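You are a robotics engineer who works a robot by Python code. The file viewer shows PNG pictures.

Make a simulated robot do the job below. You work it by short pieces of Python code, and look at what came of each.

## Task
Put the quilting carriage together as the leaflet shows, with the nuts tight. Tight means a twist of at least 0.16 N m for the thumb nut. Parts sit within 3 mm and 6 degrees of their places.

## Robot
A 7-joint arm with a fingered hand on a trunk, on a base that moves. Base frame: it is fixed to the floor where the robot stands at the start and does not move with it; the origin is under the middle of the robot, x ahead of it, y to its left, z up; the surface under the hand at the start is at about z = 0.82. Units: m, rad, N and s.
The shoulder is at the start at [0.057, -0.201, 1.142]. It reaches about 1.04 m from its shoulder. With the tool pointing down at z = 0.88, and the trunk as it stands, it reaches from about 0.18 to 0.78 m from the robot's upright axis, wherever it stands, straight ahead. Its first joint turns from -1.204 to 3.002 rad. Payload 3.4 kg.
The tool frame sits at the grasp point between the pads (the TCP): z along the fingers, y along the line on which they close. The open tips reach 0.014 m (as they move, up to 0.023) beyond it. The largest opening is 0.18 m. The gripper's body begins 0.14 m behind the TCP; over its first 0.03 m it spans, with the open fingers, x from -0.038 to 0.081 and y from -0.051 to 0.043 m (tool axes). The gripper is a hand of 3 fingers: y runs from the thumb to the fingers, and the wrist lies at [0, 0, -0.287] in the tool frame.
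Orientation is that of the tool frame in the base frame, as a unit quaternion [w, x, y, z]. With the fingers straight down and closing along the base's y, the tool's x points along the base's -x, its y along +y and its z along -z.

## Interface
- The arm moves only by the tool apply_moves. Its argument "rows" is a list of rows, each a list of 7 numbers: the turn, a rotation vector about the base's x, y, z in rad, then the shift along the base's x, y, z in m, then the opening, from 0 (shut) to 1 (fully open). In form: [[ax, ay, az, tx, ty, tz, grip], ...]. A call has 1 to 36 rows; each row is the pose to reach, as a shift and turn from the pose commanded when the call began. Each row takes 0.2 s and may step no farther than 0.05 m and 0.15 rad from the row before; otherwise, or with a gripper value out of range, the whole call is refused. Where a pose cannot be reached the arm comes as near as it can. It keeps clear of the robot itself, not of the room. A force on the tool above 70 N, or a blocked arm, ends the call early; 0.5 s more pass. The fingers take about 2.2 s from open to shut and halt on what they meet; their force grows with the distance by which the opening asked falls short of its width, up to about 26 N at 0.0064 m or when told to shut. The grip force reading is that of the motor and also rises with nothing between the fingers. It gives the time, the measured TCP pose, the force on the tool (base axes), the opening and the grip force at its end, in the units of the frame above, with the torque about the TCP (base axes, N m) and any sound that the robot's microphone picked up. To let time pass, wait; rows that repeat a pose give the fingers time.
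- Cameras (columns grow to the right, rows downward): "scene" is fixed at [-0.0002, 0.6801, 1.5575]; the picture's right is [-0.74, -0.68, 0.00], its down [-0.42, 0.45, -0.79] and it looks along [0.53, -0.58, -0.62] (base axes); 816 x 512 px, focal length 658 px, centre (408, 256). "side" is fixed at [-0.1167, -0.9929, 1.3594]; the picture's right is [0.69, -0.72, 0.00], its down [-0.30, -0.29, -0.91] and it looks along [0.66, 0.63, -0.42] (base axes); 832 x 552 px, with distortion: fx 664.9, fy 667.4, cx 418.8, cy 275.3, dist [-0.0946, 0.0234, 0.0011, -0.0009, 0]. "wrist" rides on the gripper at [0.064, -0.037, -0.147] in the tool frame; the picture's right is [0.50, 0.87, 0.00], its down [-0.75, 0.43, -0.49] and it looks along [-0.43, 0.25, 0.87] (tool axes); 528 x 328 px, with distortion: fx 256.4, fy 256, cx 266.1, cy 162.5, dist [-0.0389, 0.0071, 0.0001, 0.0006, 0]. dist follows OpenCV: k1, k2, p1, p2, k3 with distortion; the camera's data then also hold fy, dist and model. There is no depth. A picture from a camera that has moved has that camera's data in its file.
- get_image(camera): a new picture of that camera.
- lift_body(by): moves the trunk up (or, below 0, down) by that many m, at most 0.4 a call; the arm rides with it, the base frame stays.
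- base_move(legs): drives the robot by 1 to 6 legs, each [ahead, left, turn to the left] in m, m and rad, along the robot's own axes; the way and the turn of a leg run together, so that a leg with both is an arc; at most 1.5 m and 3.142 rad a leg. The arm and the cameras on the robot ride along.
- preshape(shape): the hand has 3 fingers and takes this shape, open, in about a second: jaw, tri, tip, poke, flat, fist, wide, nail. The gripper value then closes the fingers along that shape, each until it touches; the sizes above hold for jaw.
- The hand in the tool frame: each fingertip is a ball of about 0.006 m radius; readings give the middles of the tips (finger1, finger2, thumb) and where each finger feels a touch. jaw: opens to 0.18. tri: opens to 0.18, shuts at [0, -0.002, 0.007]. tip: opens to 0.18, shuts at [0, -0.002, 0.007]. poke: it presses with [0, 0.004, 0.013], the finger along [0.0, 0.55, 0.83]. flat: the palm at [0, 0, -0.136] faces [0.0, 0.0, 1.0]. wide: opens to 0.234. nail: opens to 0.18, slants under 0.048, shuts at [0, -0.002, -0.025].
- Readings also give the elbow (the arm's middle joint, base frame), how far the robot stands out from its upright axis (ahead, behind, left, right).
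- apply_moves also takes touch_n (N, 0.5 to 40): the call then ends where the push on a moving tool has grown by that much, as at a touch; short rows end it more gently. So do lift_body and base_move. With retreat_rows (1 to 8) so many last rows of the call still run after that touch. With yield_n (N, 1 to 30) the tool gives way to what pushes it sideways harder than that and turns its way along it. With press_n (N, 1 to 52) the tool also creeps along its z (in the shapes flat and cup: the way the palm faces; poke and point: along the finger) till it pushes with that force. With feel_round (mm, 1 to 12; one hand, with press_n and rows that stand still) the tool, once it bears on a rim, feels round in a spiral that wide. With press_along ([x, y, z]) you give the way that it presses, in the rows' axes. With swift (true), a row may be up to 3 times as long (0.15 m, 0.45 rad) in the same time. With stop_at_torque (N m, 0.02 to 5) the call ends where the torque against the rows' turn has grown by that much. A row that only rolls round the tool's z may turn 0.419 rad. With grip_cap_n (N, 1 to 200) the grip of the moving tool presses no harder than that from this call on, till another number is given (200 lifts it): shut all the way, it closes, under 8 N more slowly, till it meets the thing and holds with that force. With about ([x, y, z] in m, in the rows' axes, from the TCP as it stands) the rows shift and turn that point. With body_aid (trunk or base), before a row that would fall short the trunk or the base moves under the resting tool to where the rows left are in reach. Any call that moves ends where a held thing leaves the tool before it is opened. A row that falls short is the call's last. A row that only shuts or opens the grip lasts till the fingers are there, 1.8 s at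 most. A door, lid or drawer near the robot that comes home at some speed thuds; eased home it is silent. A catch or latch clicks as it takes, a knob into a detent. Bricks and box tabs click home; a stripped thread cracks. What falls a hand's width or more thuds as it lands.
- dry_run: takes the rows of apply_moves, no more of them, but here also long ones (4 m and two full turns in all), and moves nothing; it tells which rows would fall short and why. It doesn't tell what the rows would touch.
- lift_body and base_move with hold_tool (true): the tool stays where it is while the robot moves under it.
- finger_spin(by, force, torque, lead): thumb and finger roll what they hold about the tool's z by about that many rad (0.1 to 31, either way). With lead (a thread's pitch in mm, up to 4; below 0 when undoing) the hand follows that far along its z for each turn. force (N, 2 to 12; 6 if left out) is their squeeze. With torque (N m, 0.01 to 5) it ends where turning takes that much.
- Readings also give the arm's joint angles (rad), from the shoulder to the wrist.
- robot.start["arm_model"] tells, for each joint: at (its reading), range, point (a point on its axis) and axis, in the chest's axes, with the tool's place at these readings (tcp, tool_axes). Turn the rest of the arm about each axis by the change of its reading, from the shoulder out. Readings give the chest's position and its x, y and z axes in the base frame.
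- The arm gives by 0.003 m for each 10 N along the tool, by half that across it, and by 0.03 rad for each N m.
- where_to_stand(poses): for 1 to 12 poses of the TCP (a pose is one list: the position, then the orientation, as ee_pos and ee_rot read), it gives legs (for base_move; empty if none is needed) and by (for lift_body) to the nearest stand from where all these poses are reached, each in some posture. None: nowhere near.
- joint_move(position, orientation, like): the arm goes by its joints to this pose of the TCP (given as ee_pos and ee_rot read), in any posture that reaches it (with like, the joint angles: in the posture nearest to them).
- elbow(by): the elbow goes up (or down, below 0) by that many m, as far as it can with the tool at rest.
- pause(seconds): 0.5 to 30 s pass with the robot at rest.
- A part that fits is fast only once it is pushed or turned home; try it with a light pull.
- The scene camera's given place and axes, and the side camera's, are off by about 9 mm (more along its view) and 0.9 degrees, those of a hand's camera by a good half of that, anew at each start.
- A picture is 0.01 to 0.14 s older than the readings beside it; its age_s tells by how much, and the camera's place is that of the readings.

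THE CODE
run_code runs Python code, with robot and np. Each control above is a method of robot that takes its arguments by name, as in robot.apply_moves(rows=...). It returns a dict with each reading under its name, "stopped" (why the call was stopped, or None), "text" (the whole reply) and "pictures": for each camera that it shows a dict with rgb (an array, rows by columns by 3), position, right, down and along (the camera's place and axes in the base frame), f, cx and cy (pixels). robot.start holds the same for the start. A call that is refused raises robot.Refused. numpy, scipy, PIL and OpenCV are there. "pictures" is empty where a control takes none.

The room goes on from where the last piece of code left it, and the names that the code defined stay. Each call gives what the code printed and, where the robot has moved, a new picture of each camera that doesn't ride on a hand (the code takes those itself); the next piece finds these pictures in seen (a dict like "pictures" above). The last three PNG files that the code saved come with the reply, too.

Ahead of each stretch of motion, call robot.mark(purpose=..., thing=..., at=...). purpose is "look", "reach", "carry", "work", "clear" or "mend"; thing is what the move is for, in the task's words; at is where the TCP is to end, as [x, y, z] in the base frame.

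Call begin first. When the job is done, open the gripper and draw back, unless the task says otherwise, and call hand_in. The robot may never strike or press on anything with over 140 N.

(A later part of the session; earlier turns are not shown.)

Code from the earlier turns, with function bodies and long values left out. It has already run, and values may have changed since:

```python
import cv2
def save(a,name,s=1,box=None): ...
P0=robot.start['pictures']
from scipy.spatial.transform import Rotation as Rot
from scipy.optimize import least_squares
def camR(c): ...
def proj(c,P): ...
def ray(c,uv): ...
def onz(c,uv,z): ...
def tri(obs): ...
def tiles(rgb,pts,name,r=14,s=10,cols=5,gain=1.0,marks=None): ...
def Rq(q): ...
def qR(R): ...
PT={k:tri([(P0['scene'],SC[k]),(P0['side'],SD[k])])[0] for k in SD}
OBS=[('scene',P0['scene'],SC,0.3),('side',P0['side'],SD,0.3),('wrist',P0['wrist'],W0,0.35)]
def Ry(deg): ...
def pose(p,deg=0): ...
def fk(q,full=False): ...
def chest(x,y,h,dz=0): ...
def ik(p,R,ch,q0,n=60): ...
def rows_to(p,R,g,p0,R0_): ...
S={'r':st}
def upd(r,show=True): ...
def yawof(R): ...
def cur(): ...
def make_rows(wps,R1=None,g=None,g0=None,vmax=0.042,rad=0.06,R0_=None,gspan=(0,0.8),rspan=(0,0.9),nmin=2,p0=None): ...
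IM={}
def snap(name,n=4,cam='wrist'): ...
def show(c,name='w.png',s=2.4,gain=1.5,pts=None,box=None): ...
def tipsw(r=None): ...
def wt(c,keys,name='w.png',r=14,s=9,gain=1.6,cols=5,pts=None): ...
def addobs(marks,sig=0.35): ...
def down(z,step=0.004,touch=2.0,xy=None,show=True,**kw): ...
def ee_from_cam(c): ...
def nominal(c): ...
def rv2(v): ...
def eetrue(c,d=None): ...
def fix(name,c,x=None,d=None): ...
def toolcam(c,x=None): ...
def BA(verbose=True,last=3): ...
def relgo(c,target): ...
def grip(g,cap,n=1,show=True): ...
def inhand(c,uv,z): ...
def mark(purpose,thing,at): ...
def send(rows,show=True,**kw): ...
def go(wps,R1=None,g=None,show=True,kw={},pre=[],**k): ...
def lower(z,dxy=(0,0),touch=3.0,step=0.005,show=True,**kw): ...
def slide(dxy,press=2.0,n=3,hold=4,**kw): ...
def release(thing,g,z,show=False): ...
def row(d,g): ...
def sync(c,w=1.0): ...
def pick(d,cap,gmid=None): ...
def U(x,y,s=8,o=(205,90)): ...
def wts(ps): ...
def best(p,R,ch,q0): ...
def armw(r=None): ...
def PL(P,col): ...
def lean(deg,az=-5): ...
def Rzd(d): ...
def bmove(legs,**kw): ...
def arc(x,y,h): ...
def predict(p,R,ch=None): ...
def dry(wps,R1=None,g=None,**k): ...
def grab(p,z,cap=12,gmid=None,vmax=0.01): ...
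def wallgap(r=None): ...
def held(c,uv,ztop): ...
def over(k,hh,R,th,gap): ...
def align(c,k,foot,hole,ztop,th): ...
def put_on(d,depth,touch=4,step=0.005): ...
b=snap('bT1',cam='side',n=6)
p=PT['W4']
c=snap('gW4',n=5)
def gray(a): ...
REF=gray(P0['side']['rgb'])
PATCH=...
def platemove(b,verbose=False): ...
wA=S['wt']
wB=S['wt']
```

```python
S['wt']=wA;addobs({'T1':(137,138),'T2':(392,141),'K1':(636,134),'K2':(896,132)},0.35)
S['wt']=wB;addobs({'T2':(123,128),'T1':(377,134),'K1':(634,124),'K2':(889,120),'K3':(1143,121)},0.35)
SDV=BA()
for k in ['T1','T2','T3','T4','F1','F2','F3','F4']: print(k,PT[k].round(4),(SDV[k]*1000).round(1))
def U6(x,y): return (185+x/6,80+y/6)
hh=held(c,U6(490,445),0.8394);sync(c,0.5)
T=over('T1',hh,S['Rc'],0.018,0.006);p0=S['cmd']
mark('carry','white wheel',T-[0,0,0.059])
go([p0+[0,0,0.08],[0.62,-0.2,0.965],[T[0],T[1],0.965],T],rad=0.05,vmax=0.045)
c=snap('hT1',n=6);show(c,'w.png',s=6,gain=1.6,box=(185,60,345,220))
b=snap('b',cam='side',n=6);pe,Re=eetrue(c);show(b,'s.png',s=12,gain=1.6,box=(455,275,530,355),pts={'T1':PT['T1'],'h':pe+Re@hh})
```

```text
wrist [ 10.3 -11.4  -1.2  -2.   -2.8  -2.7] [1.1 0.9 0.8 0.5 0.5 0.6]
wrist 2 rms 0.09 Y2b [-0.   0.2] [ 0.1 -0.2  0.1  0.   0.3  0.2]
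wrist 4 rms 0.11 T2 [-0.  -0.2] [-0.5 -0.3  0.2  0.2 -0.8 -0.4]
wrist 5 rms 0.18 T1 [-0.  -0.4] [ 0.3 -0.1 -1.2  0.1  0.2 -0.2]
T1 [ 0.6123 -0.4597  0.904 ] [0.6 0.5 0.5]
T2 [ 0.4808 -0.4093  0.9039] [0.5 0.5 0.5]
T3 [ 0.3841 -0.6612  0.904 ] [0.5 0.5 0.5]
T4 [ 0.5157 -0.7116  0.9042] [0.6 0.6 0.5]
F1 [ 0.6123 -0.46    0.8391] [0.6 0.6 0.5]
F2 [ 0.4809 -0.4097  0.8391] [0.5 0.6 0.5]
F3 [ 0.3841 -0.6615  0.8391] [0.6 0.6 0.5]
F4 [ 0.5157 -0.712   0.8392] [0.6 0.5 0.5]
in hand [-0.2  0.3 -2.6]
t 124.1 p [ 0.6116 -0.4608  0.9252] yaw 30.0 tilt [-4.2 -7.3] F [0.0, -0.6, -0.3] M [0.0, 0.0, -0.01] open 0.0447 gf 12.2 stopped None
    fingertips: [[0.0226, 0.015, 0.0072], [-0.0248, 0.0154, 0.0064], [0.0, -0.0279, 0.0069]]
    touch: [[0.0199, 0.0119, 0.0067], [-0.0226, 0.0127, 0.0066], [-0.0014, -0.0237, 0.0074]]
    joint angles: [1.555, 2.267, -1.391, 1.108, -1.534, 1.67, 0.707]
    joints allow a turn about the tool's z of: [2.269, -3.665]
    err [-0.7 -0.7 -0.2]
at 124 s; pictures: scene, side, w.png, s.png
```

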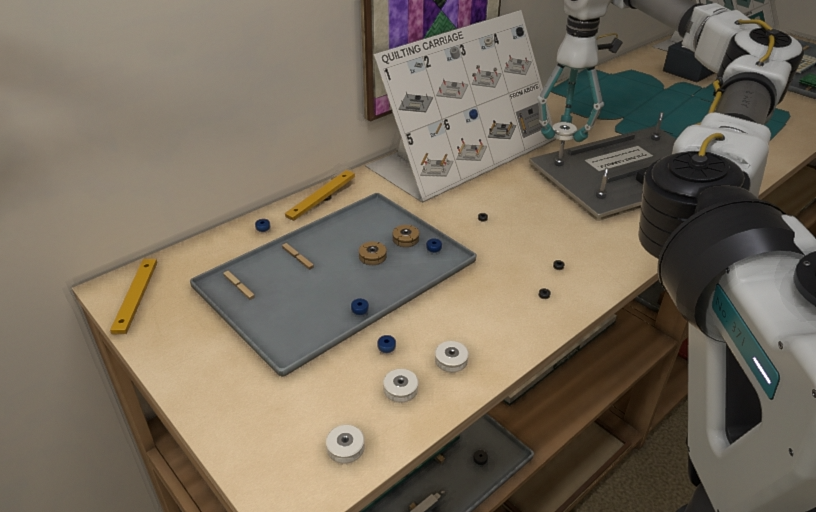

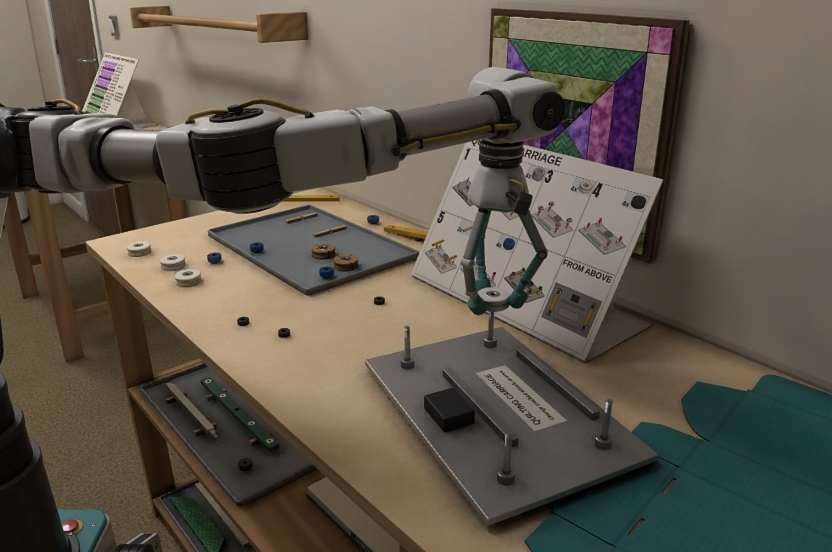

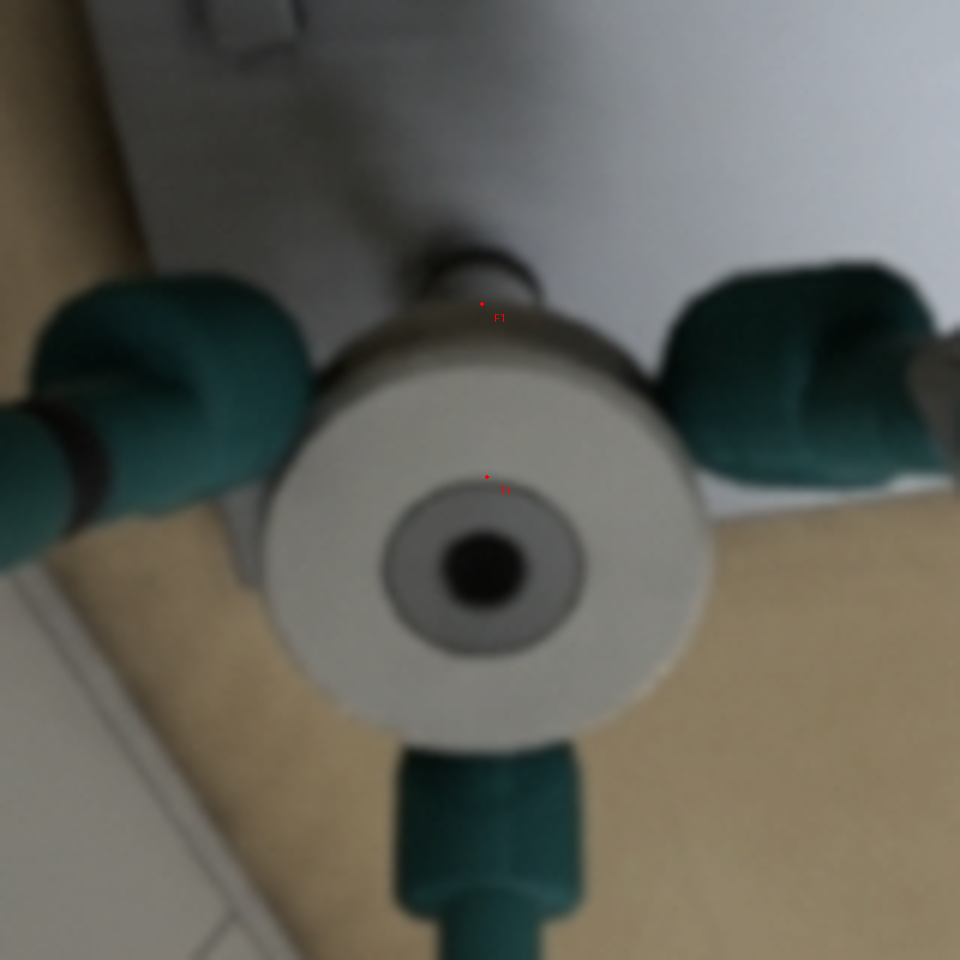

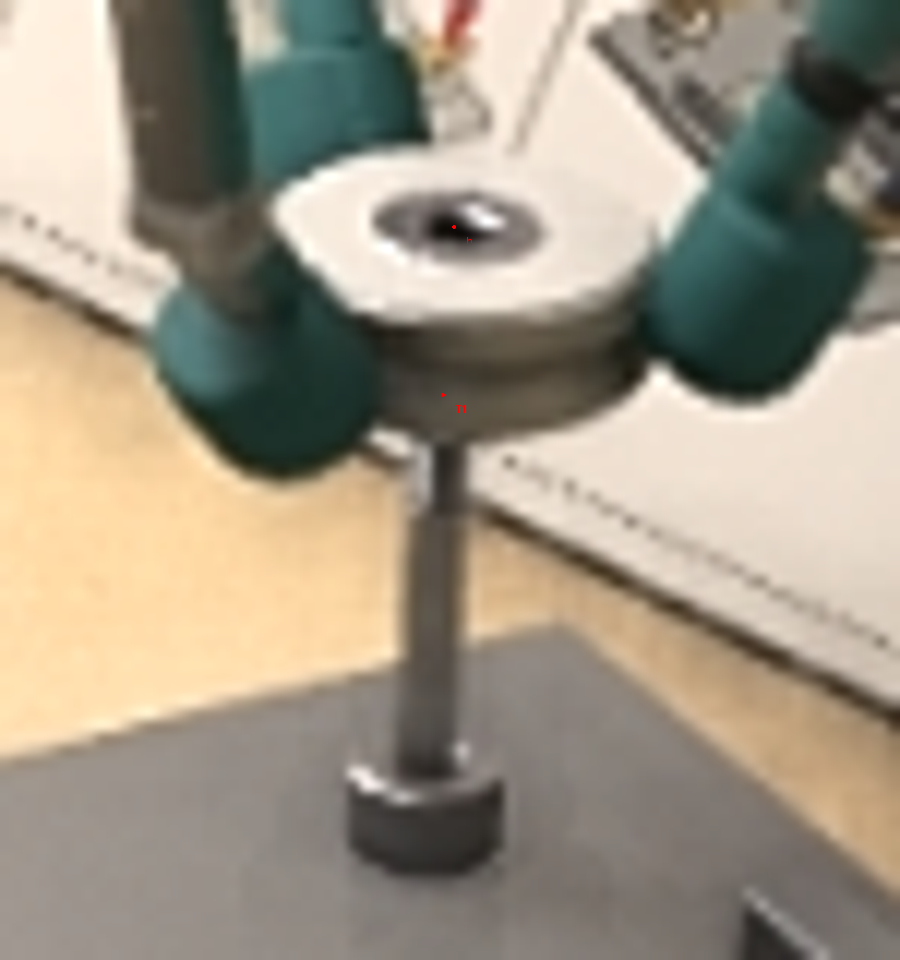

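```python
def U6b(x,y): return (185+x/6,60+y/6)
d=align(c,'1',None,U6b(484,570),hh[2],0.018)
put_on(d,0.053,touch=5)
c=snap('i');show(c,'w.png',s=6,gain=1.6,box=(185,60,345,220))
```

```text
inhand [-1.   0.1 -2.6] ee-cmd [-0.3 -0.4 -0.5] needed [-0.6  0.2 -5.5]
t 128.6 p [ 0.6114 -0.4592  0.867 ] yaw 30.0 tilt [-4.2 -7.3] F [-0.6, 1.0, 1.6] M [0.0, 0.03, 0.01] open 0.0461 gf 12.0 stopped stopped in row 19: the force on the tool changed by as much as was asked; the commanded pose now lies on the row's line, as far along as the tool got
    fingertips: [[0.0229, 0.0136, 0.0076], [-0.0248, 0.0144, 0.0065], [0.0, -0.0279, 0.0069]]
    touch: [[0.0198, 0.0103, 0.0074], [-0.023, 0.013, 0.0063], [-0.0016, -0.0248, 0.007]]
    joint angles: [1.651, 2.272, -1.538, 1.133, -1.559, 1.58, 0.716]
    joints allow a turn about the tool's z of: [2.269, -3.665]
    stopped in row 19: the force on the tool changed by as much as was asked; the commanded pose now lies on the row's line, as far along as the tool got
    err [-0.3  0.7  0. ]
   went past the tip by 52.7 of 53.0
at 129 s; pictures: scene, side, w.png
```

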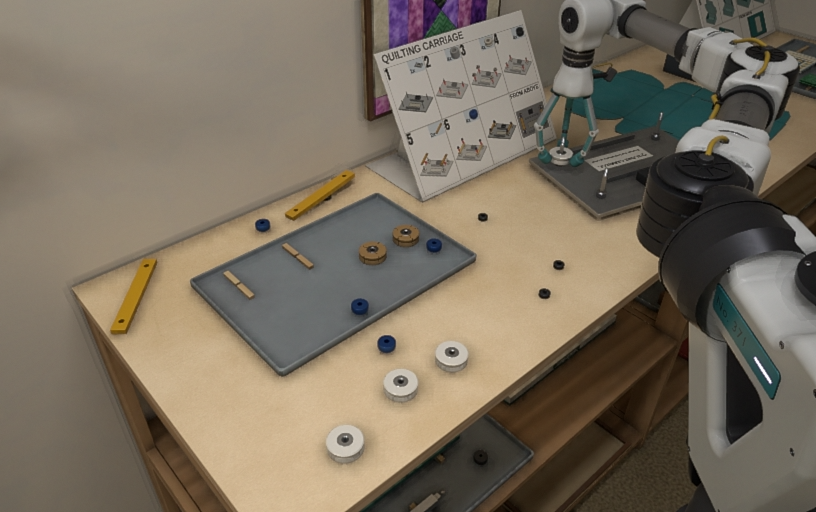

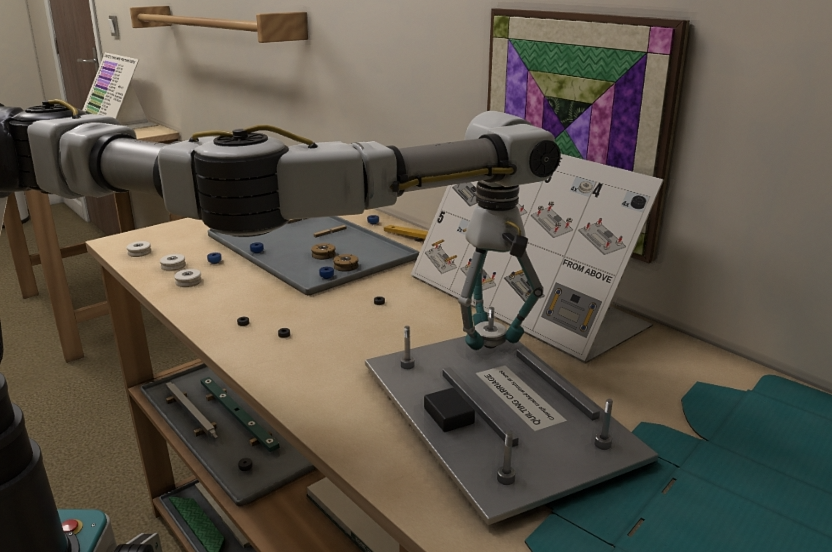

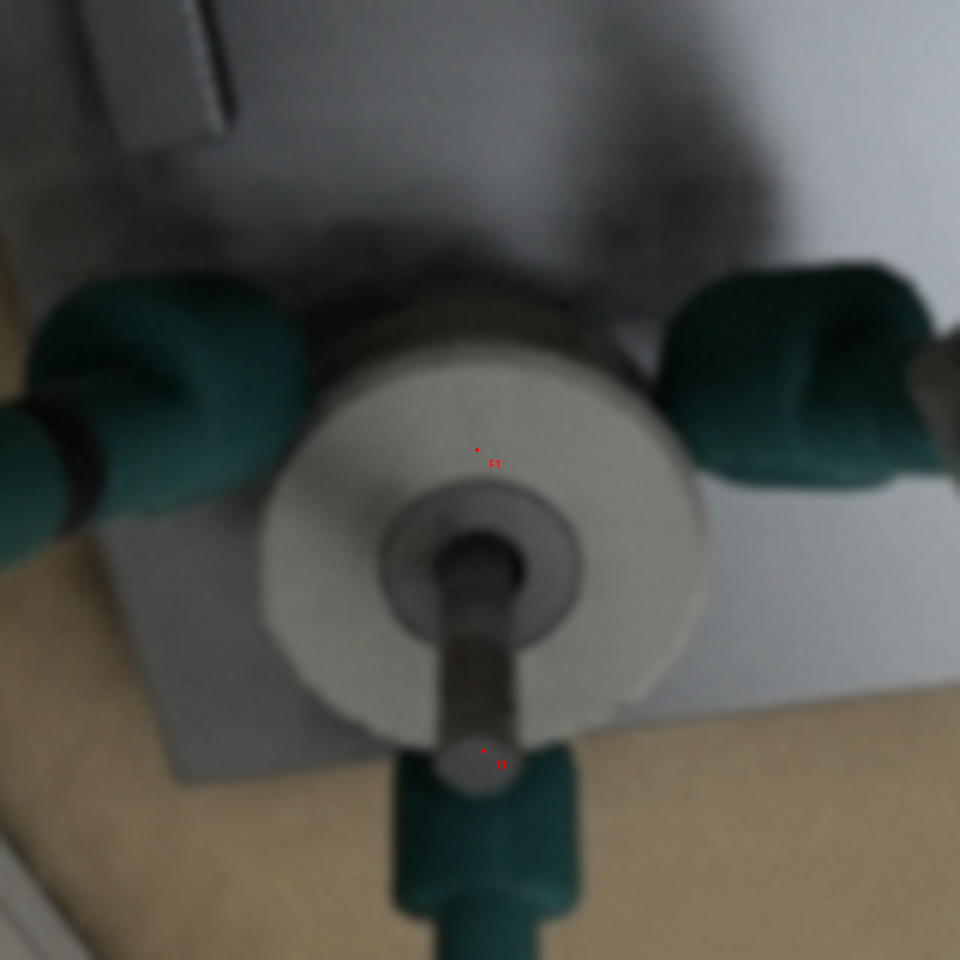

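```python
release('white wheel',0.36,0.935)
c=snap('r',n=2);sync(c,0.8)
p=PT['W3'];mark('reach','white wheel',[p[0],p[1],0.837])
wp=[[0.59,-0.36,0.96],[0.50,0.10,0.94],[p[0]+0.005,p[1]-0.02,0.92],[p[0],p[1],0.866]]
dry(wp,Ry(55),0.36,rad=0.07,vmax=0.046)
go(wp,Ry(55),0.36,rad=0.07,vmax=0.046)
c=snap('hW3',n=4);show(c,'w.png',s=5,gain=1.3,box=(150,50,390,230))
```

```text
22 every row is in reach
t 136.7 p [0.4208 0.3428 0.8654] yaw 54.8 tilt [ 1.8 -3.6] F [0.0, -0.7, 0.5] M [-0.01, 0.0, 0.04] open 0.0639 gf 0.0 stopped None
    fingertips: [[0.0329, 0.0207, 0.0072], [-0.0341, 0.0194, 0.0074], [-0.0005, -0.0393, 0.008]]
    joint angles: [1.463, 0.827, -1.255, 1.977, -1.663, 1.77, 2.538]
    joints allow a turn about the tool's z of: [0.524, -5.411]
    err [-0.5  0.1 -0.6]
at 137 s; pictures: scene, side, w.png
```

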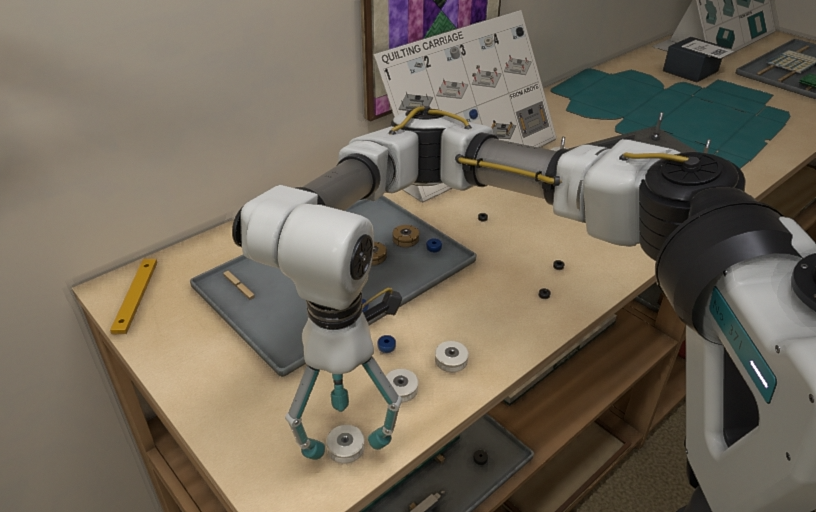

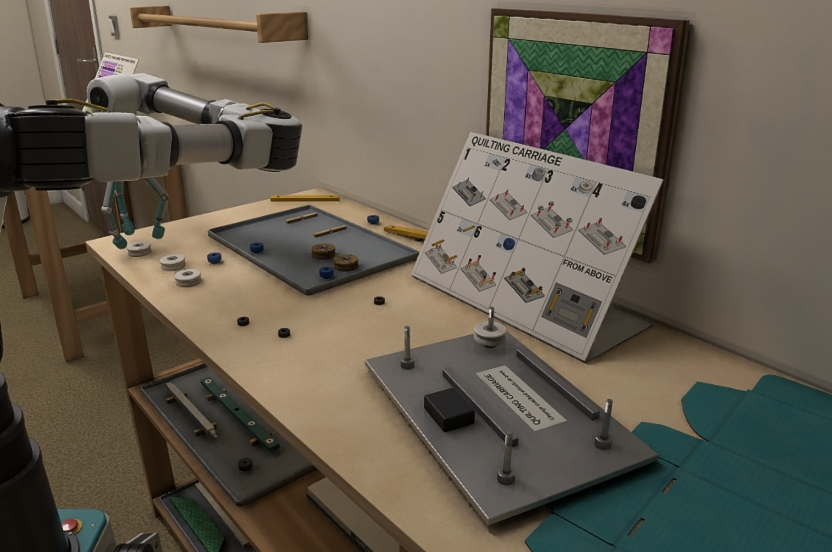

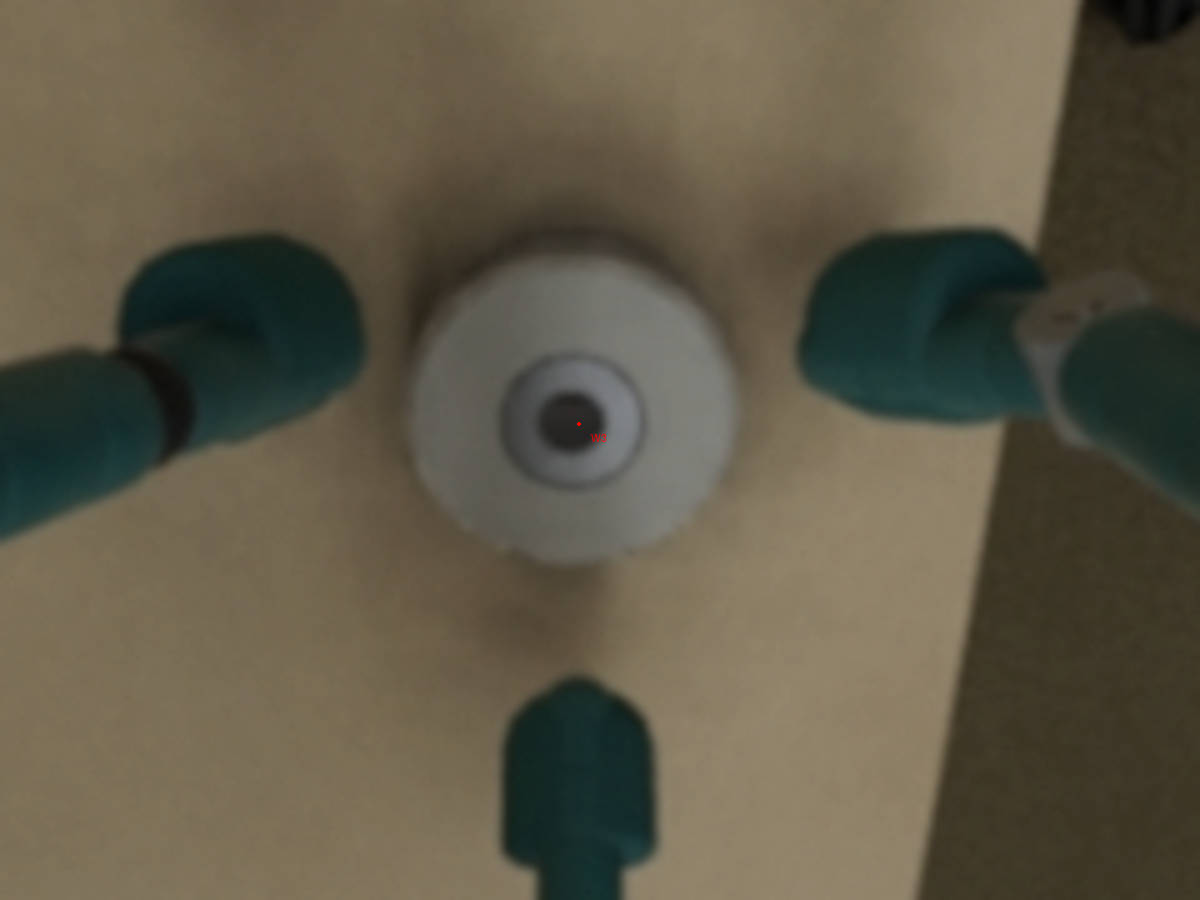

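```python
def U5(x,y): return (150+x/5,50+y/5)
OBS.append(('wrist',c,{'W3':U5(572,422)},0.35));BA(last=1);sync(c,0.8)
grab(PT['W3'],0.8375,cap=12)
c=snap('gW3',n=5);show(c,'w.png',s=6,gain=1.4,box=(185,80,345,220),pts={})
def findhole(c,u0=(266,153),rad=9):
    g=cv2.cvtColor(c['rgb'],cv2.COLOR_RGB2GRAY).astype(np.float32);u=np.array(u0,float);ys,xs=np.mgrid[:g.shape[0],:g.shape[1]]+0.5
    for it in range(8):
        r=np.hypot(xs-u[0],(ys-u[1])/0.92);ring=np.median(g[(r>rad+0.5)&(r<rad+3)]);core=np.median(g[r<4]);w=np.clip((ring-g)/(ring-core)-0.25,0,0.5)*(r<rad+1)
        u=np.array([(w*xs).sum(),(w*ys).sum()])/w.sum()
    return u
print(findhole(c),findhole(IM['gW4']),findhole(IM['hT1']))
```

```text
wrist [ 10.4 -11.2  -1.2  -1.9  -2.6  -2.5] [1.1 0.9 0.8 0.5 0.5 0.6]
wrist 1 rms 0.12 W3 [0.2 0. ] [ 0.   0.  -0.  -0.4  0.1  0. ]
t 139.4 p [0.4199 0.3431 0.8372] yaw 54.8 tilt [ 1.8 -3.6] F [-0.4, 0.6, 0.9] M [0.03, 0.01, 0.0] open 0.0439 gf 12.4 stopped None
    fingertips: [[0.0256, 0.015, 0.0064], [-0.0258, 0.0152, 0.0074], [-0.0002, -0.026, 0.0068]]
    touch: [[0.0213, 0.0135, 0.0074], [-0.024, 0.0139, 0.0065], [0.0005, -0.0217, 0.0069]]
    joint angles: [1.417, 0.836, -1.276, 1.976, -1.712, 1.73, 2.525]
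    joints allow a turn about the tool's z of: [0.524, -5.411]
    err [-1.8  0.5 -0.3]
[267.79830528 155.09388472] [266.69798141 154.38766529] [265.56724941 155.10442438]
at 139 s; pictures: scene, side, w.png
```

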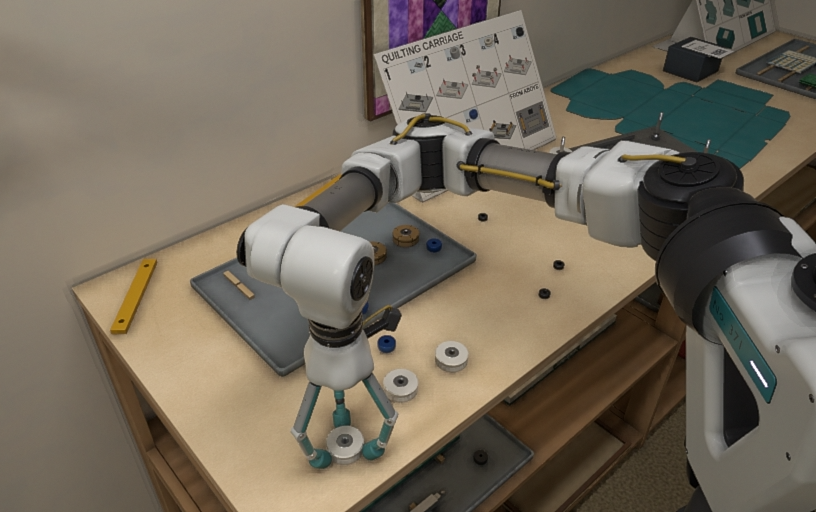

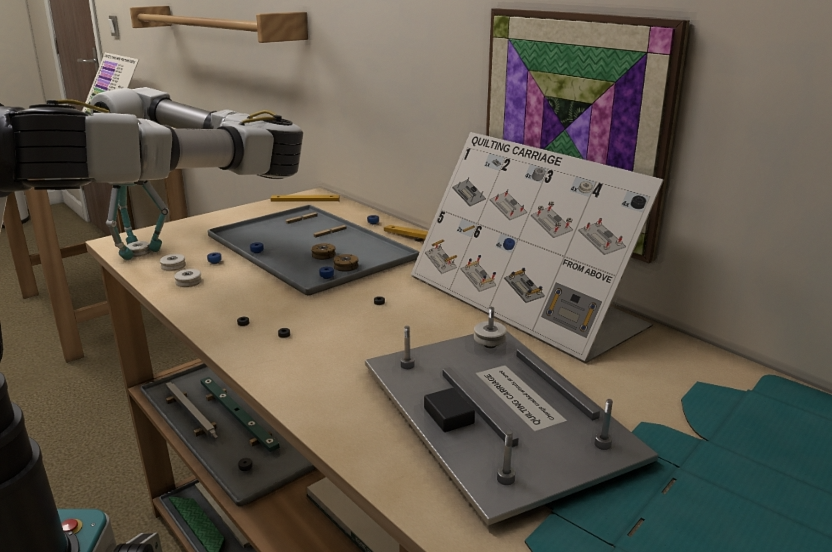

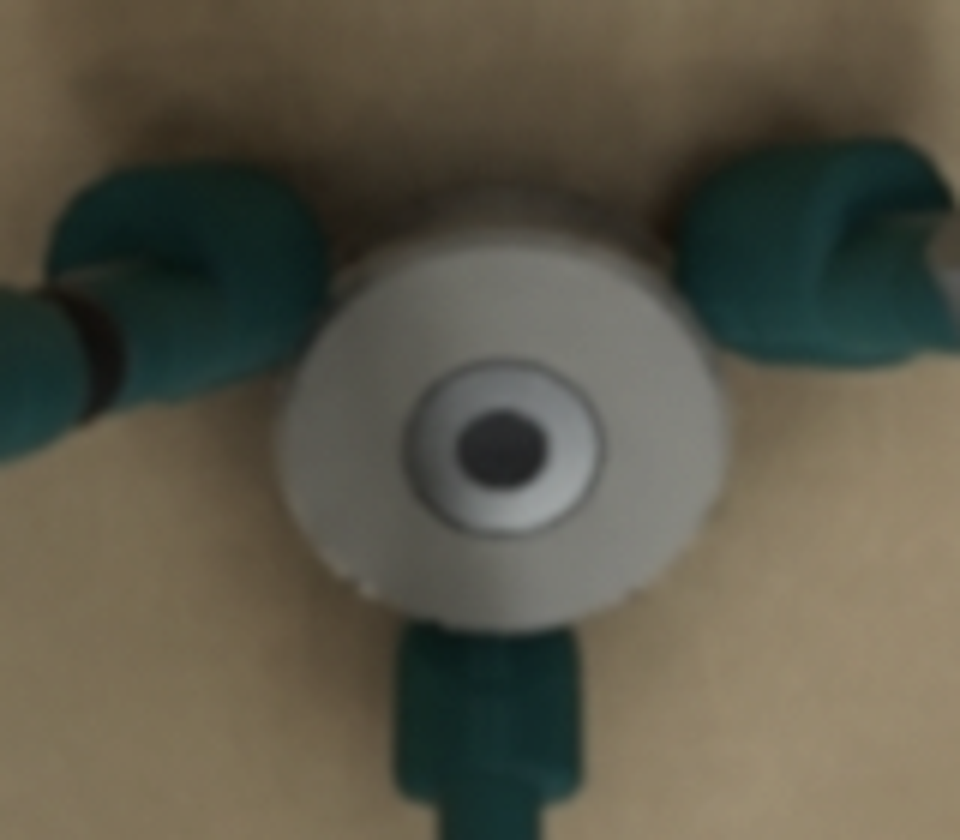

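```python
from scipy.ndimage import map_coordinates
def ringfit(c,u0,r0,sign=1,asp=0.9,win=2.5,ang=(0,360)):
    g=cv2.GaussianBlur(cv2.cvtColor(c['rgb'],cv2.COLOR_RGB2GRAY).astype(np.float32),(0,0),0.5);u=np.array(u0,float);th=np.radians(np.linspace(ang[0],ang[1],48,endpoint=False))
    for it in range(4):
        rs=np.arange(r0-win,r0+win,0.1);X=u[0]+np.cos(th)[:,None]*rs;Y=u[1]+asp*np.sin(th)[:,None]*rs
        v=map_coordinates(g,[Y-0.5,X-0.5],order=3);gr=sign*np.gradient(v,axis=1);j=gr.argmax(1);ok=(j>0)&(j<len(rs)-1)&(gr.max(1)>0.25*np.median(gr.max(1)))
        px=X[np.arange(len(th)),j][ok];py=Y[np.arange(len(th)),j][ok]
        s=least_squares(lambda x:np.hypot(px-x[0],(py-x[1])/asp)-x[2],[u[0],u[1],r0],loss='cauchy',f_scale=0.25);u=s.x[:2];r0=s.x[2]
    return u,round(r0,2),round(float(np.median(np.abs(s.fun))),2),int(ok.sum())
print(ringfit(c,(268,155),7.3),ringfit(IM['gW4'],(267,154),7.3),ringfit(IM['hT1'],(266,155),7.3))
hh=held(c,ringfit(c,(268,155),7.3)[0],0.8394);sync(c,0.5);p0=S['cmd']
mark('carry','white wheel',[PT['T4'][0],PT['T4'][1],0.868])
go([p0+[0,0,0.06],p0+[0.03,-0.06,0.11]],vmax=0.04)
bmove([arc(-0.004,0.0,10)])
c=snap('w',n=2);sync(c);print((Rot.from_matrix(eetrue(c)[1]@S['Rc'].T).as_rotvec()*1000).round(1))
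R=Ry(25);T=over('T4',hh,R,0.018,0.006)
go([[0.52,-0.35,0.97],[T[0],T[1],0.965],T],R,rad=0.05,vmax=0.045)
c=snap('hT4',n=6);show(c,'w.png',s=6,gain=1.6,box=(185,60,345,220));print(ringfit(c,(268,155),7.3))
```

```text
(array([268.7605065 , 155.08365638]), np.float64(7.48), 0.09, 48) (array([266.65269755, 154.2108107 ]), np.float64(7.53), 0.11, 48) (array([265.6433898 , 155.05803404]), np.float64(6.97), 0.1, 48)
in hand [-0.6  2.3 -1.8]
t 141.1 p [0.4508 0.2829 0.9476] yaw 54.8 tilt [ 0.9 -1.8] F [-0.5, -0.3, -1.4] M [0.01, 0.02, 0.03] open 0.0438 gf 12.3 stopped None
    fingertips: [[0.0256, 0.015, 0.0064], [-0.0258, 0.0152, 0.0074], [-0.0002, -0.026, 0.0068]]
    touch: [[0.0211, 0.0136, 0.0071], [-0.0221, 0.0132, 0.0079], [0.0003, -0.022, 0.0067]]
    joint angles: [1.607, 1.002, -1.215, 2.032, -1.489, 1.852, 2.456]
    joints allow a turn about the tool's z of: [0.524, -5.411]
    err [-0.5  0.3  0.1]
t 143.6 p [ 0.4642 -0.1224  0.9469] yaw 18.8 tilt [ 2.6 -3.6] F [-0.7, 0.8, -1.3] M [0.04, -0.05, -0.01] open 0.0439 gf 12.2 stopped None
    fingertips: [[0.0256, 0.015, 0.0064], [-0.0248, 0.0161, 0.0067], [-0.0002, -0.026, 0.0068]]
    touch: [[0.0224, 0.0139, 0.0068], [-0.0212, 0.0138, 0.0076], [0.0004, -0.0219, 0.0066]]
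    joint angles: [1.607, 0.998, -1.215, 2.032, -1.489, 1.854, 2.457]
   base [-0.0035, -0.0026, 0.179] chest [0.0362, 0.0024, 1.1486] out [0.547, 0.274, 0.269, 0.593]
[-3.7 -1.6 -4.5]
t 147.5 p [ 0.5153 -0.7146  0.9277] yaw 24.7 tilt [-1.5 -2.4] F [0.6, 0.4, -0.7] M [0.01, -0.01, 0.02] open 0.0434 gf 12.3 stopped None
    fingertips: [[0.0256, 0.0136, 0.0069], [-0.0248, 0.0161, 0.0067], [-0.0002, -0.026, 0.0068]]
    touch: [[0.0222, 0.0137, 0.0067], [-0.0222, 0.0139, 0.0064], [0.0, -0.0234, 0.0071]]
    joint angles: [1.419, 1.546, -1.009, 0.855, -1.778, 1.777, 0.606]
    joints allow a turn about the tool's z of: [2.269, -3.491]
    err [-0.9 -0.9  1.3]
(array([268.76309975, 154.48233694]), np.float64(7.14), 0.19, 48)
at 148 s; pictures: scene, side, w.png
```

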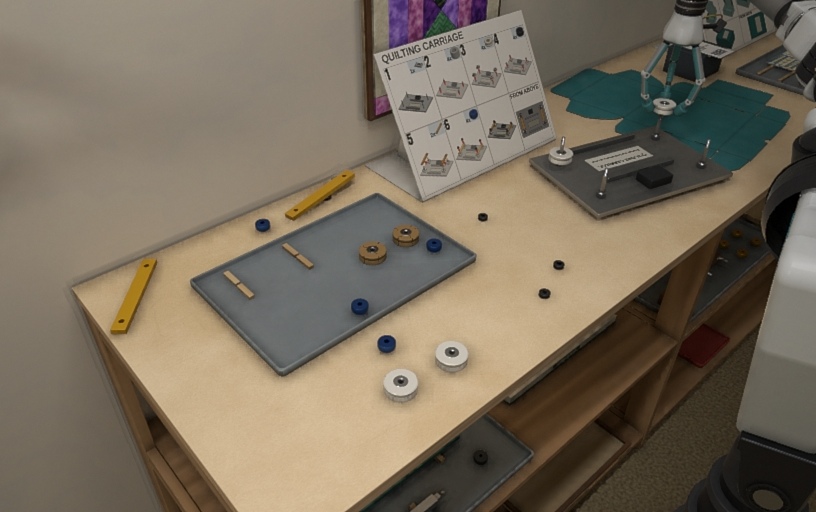

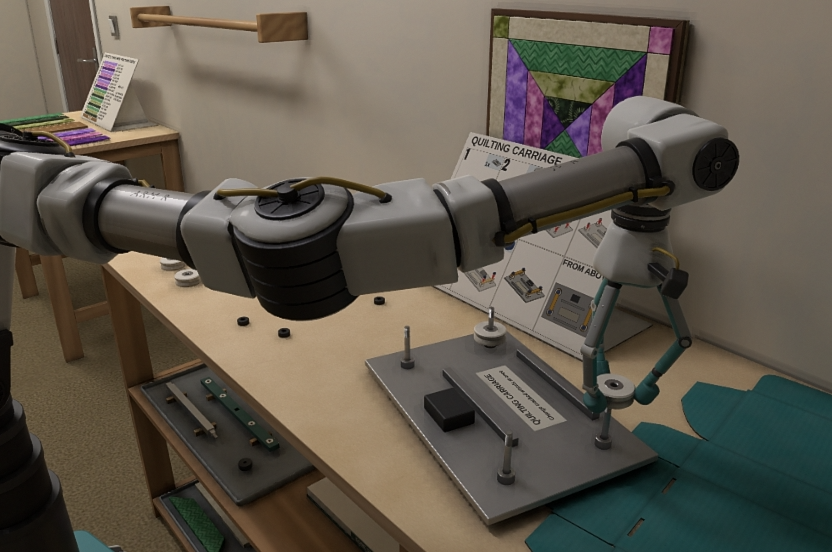

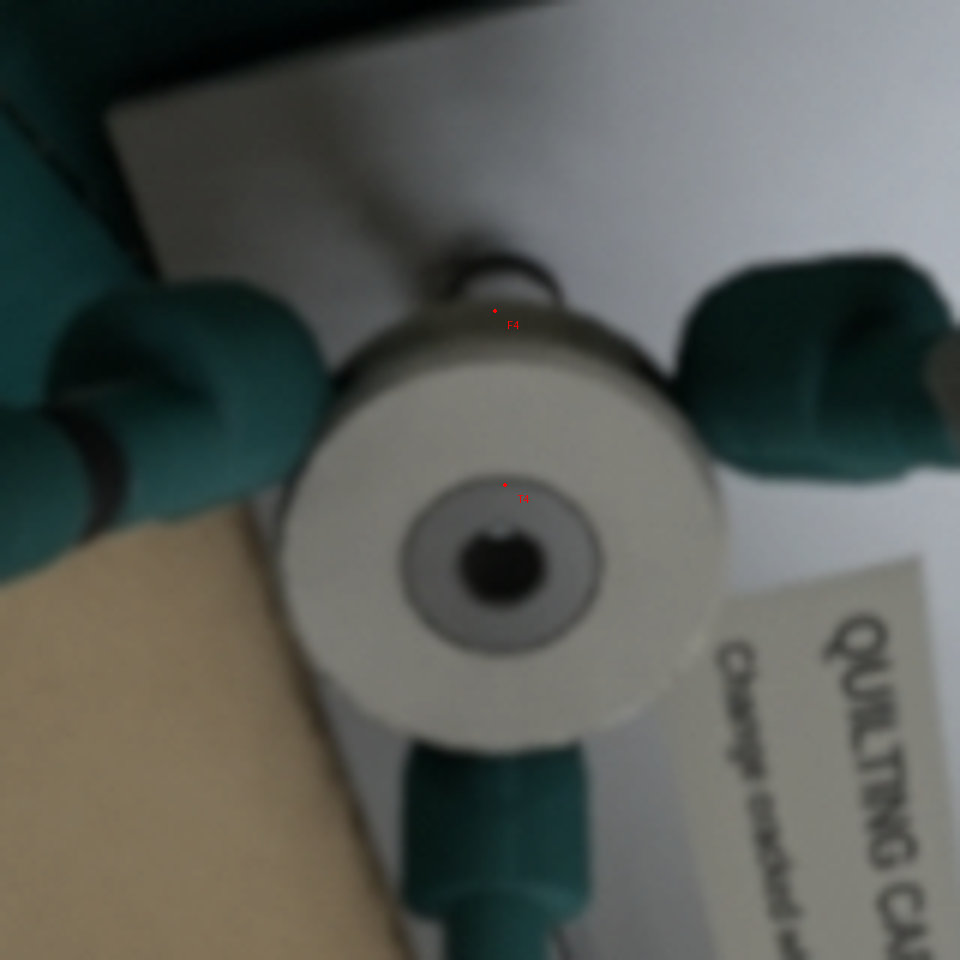

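```python
d=align(c,'4',None,(268.7,154.3),hh[2],0.018)
cf=fix('wrist',c);e=onz(cf,U6b(500,313),0.8392)-PT['F4'];print(e*1000);d[:2]+=0.5*e[:2]
put_on(d,0.053,touch=5)
c=snap('i');show(c,'w.png',s=6,gain=1.6,box=(185,60,345,220))
```

```text
inhand [-0.1  1.9 -1.8] ee-cmd [-0.4 -2.   1.7] needed [ 0.7  2.5 -7.7]
[-0.39921676  0.70007116 -0.03633328]
t 150.2 p [ 0.5166 -0.713   0.9067] yaw 24.7 tilt [-1.1 -4.3] F [-0.5, -1.5, 0.0] M [-0.02, 0.02, 0.08] open 0.0443 gf 11.7 stopped stopped in row 11: the force on the tool changed by as much as was asked; the commanded pose now lies on the row's line, as far along as the tool got
    fingertips: [[0.0256, 0.0136, 0.0069], [-0.0256, 0.0145, 0.0061], [0.0, -0.0271, 0.0076]]
    touch: [[0.0211, 0.0132, 0.0067], [-0.0218, 0.0133, 0.0059], [-0.0002, -0.0234, 0.0065]]
    joint angles: [1.36, 1.562, -1.04, 0.878, -1.712, 1.716, 0.625]
    joints allow a turn about the tool's z of: [2.269, -3.491]
    stopped in row 11: the force on the tool changed by as much as was asked; the commanded pose now lies on the row's line, as far along as the tool got
    err [-0.1 -2.1  0. ]
   went past the tip by 13.3 of 53.0
at 150 s; pictures: scene, side, w.png
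```

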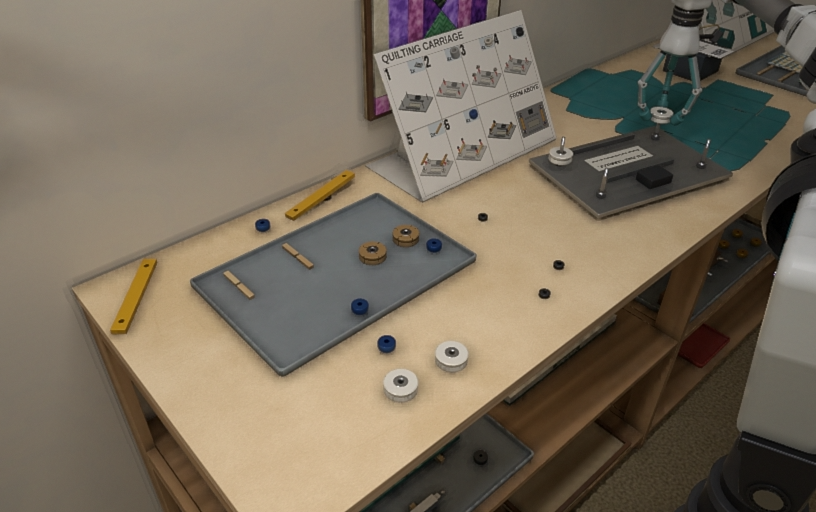

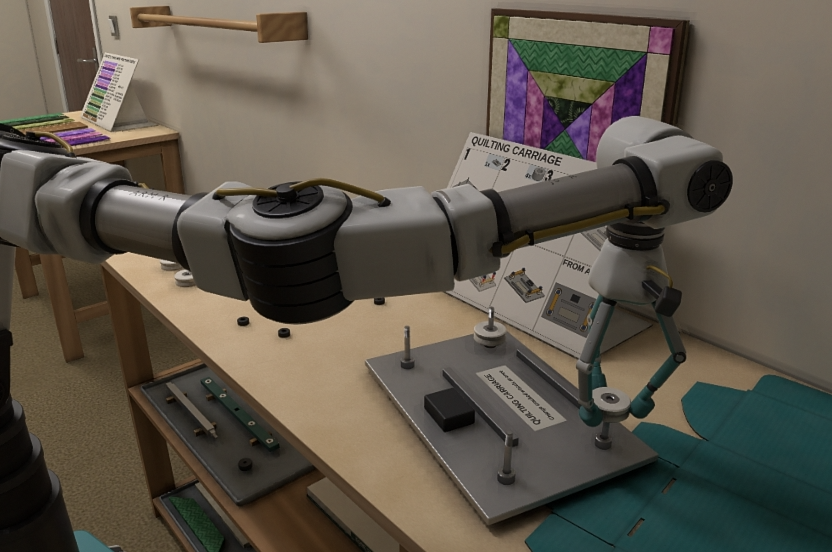

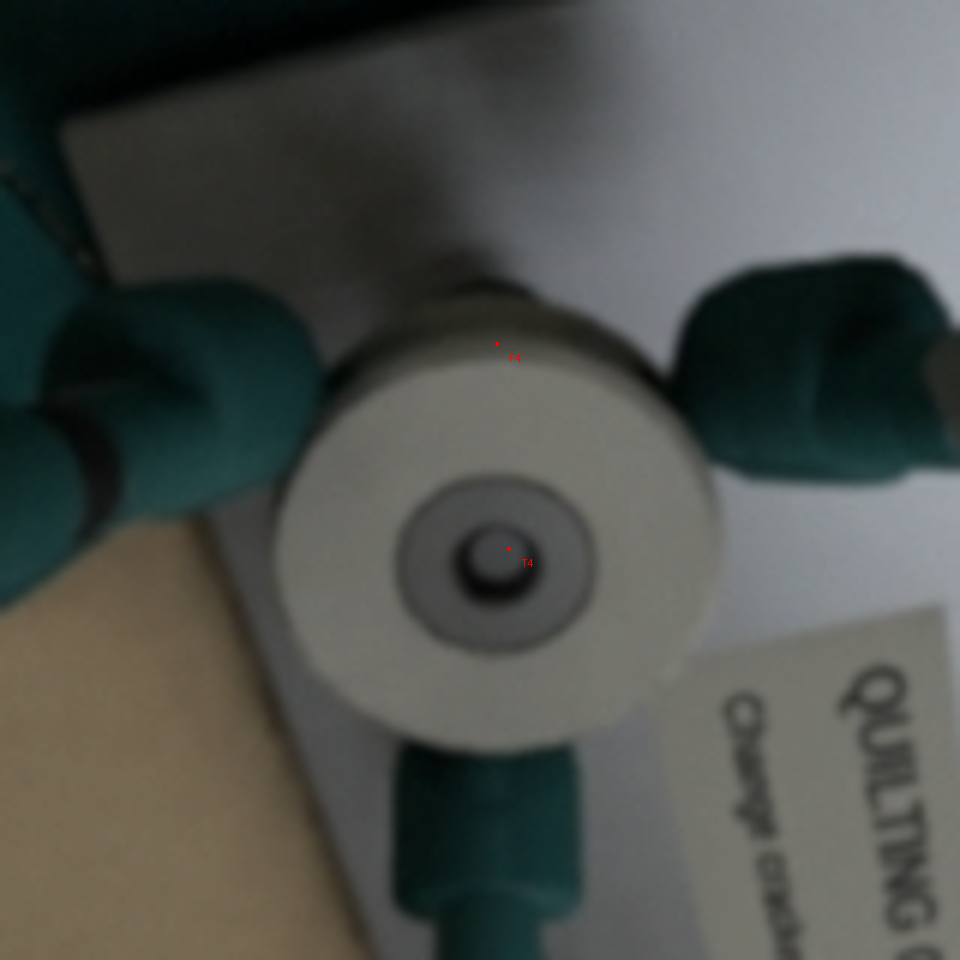

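```python
def cont(z,dxy,touch=6):
    dz=z-S['cmd'][2];zs=[0,-0.0015,-0.004]
    while zs[-1]>dz: zs.append(zs[-1]-(0.005 if zs[-1]>dz+0.01 else 0.003))
    return send([row([dxy[0],dxy[1],k],S['g']) for k in zs],touch_n=touch)
cont(0.864,(-0.0003,-0.0014))
c=snap('i');show(c,'w.png',s=6,gain=1.6,box=(185,60,345,220))
```

```text
t 151.6 p [ 0.5168 -0.7126  0.9053] yaw 24.7 tilt [-1.5 -2.4] F [-1.4, -0.4, 2.3] M [0.0, 0.03, -0.01] open 0.0444 gf 11.8 stopped stopped in row 5: the force on the tool changed by as much as was asked; the commanded pose now lies on the row's line, as far along as the tool got
    fingertips: [[0.0238, 0.0151, 0.0067], [-0.0256, 0.0151, 0.0058], [0.0004, -0.0261, 0.0073]]
    touch: [[0.0206, 0.0124, 0.0069], [-0.0223, 0.0128, 0.0061], [0.0001, -0.0224, 0.0068]]
    joint angles: [1.358, 1.559, -1.035, 0.869, -1.716, 1.716, 0.62]
    joints allow a turn about the tool's z of: [2.269, -3.491]
    stopped in row 5: the force on the tool changed by as much as was asked; the commanded pose now lies on the row's line, as far along as the tool got
    err [ 0.4 -0.3  0. ]
at 152 s; pictures: scene, side, w.png
```

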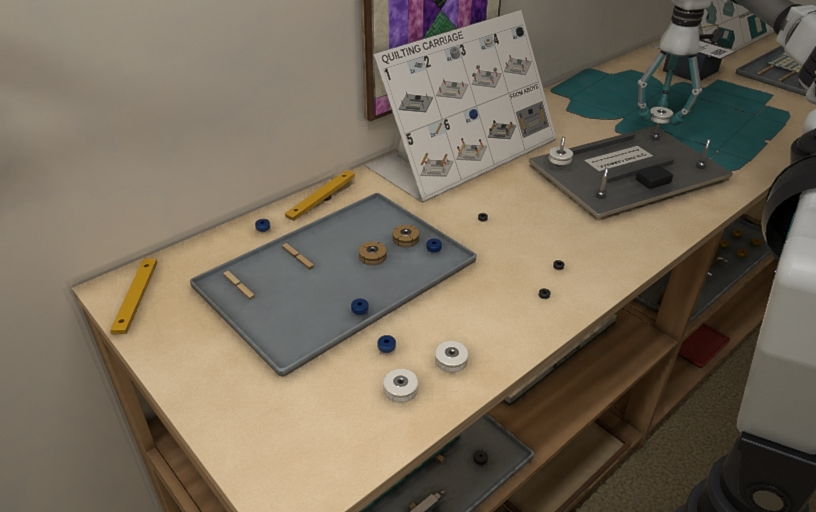

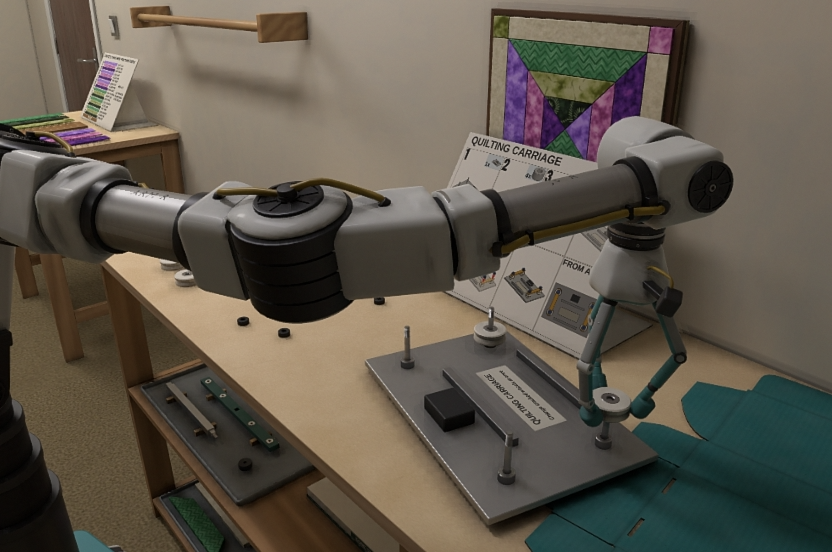

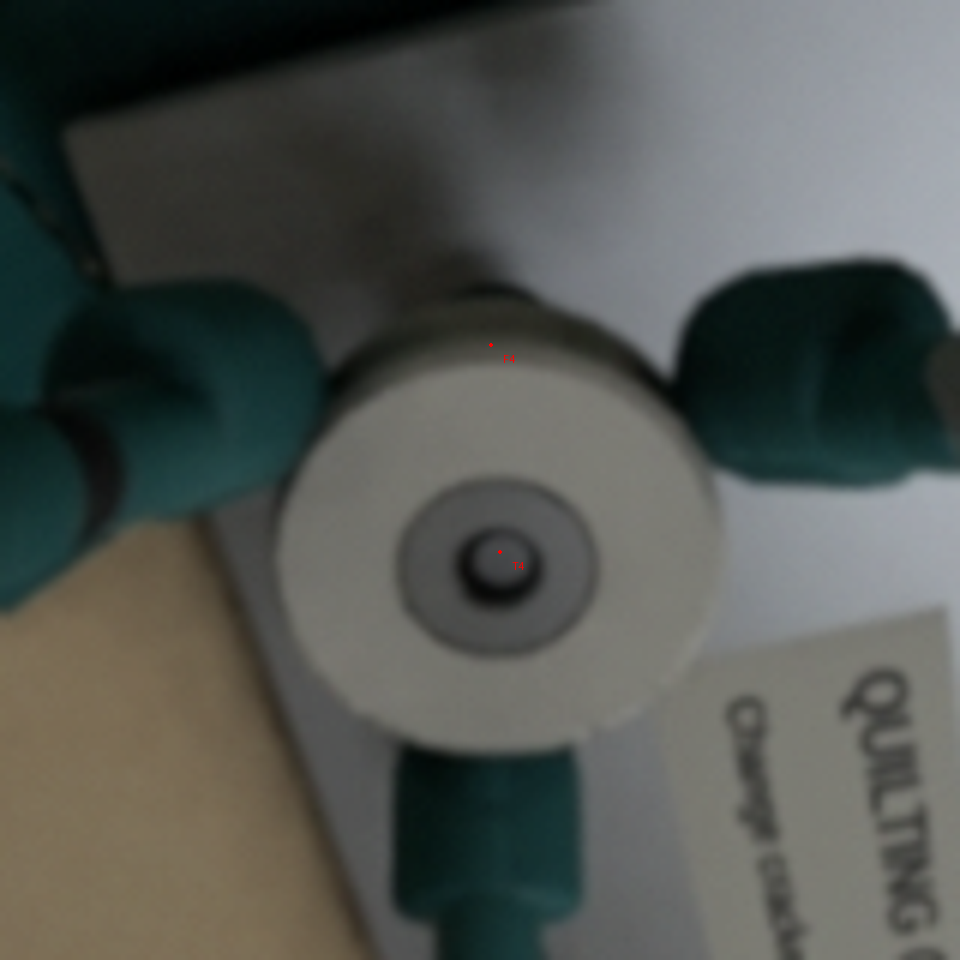

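```python
z0=cur()[0][2]
slide((-0.0013,-0.0004),press=2,n=3,hold=4)
if cur()[0][2]<z0-0.002: cont(0.864,(0,0),touch=5)
c=snap('i');show(c,'w.png',s=6,gain=1.6,box=(185,60,345,220))
```

```text
t 153.4 p [ 0.5157 -0.7138  0.9037] yaw 24.7 tilt [-1.5 -2.4] F [0.0, 0.6, -0.2] M [0.03, 0.0, 0.02] open 0.0446 gf 11.9 stopped None
    mean force: [0.35, 0.38, -0.42]
    fingertips: [[0.0253, 0.0148, 0.0074], [-0.0256, 0.0151, 0.0058], [0.0004, -0.0261, 0.0073]]
    touch: [[0.0208, 0.0144, 0.0067], [-0.0223, 0.0144, 0.0059], [0.0005, -0.0227, 0.0067]]
    joint angles: [1.349, 1.566, -1.04, 0.876, -1.703, 1.707, 0.621]
    joints allow a turn about the tool's z of: [2.269, -3.491]
    err [ 0.6 -1.1  0. ]
at 153 s; pictures: scene, side, w.png
```

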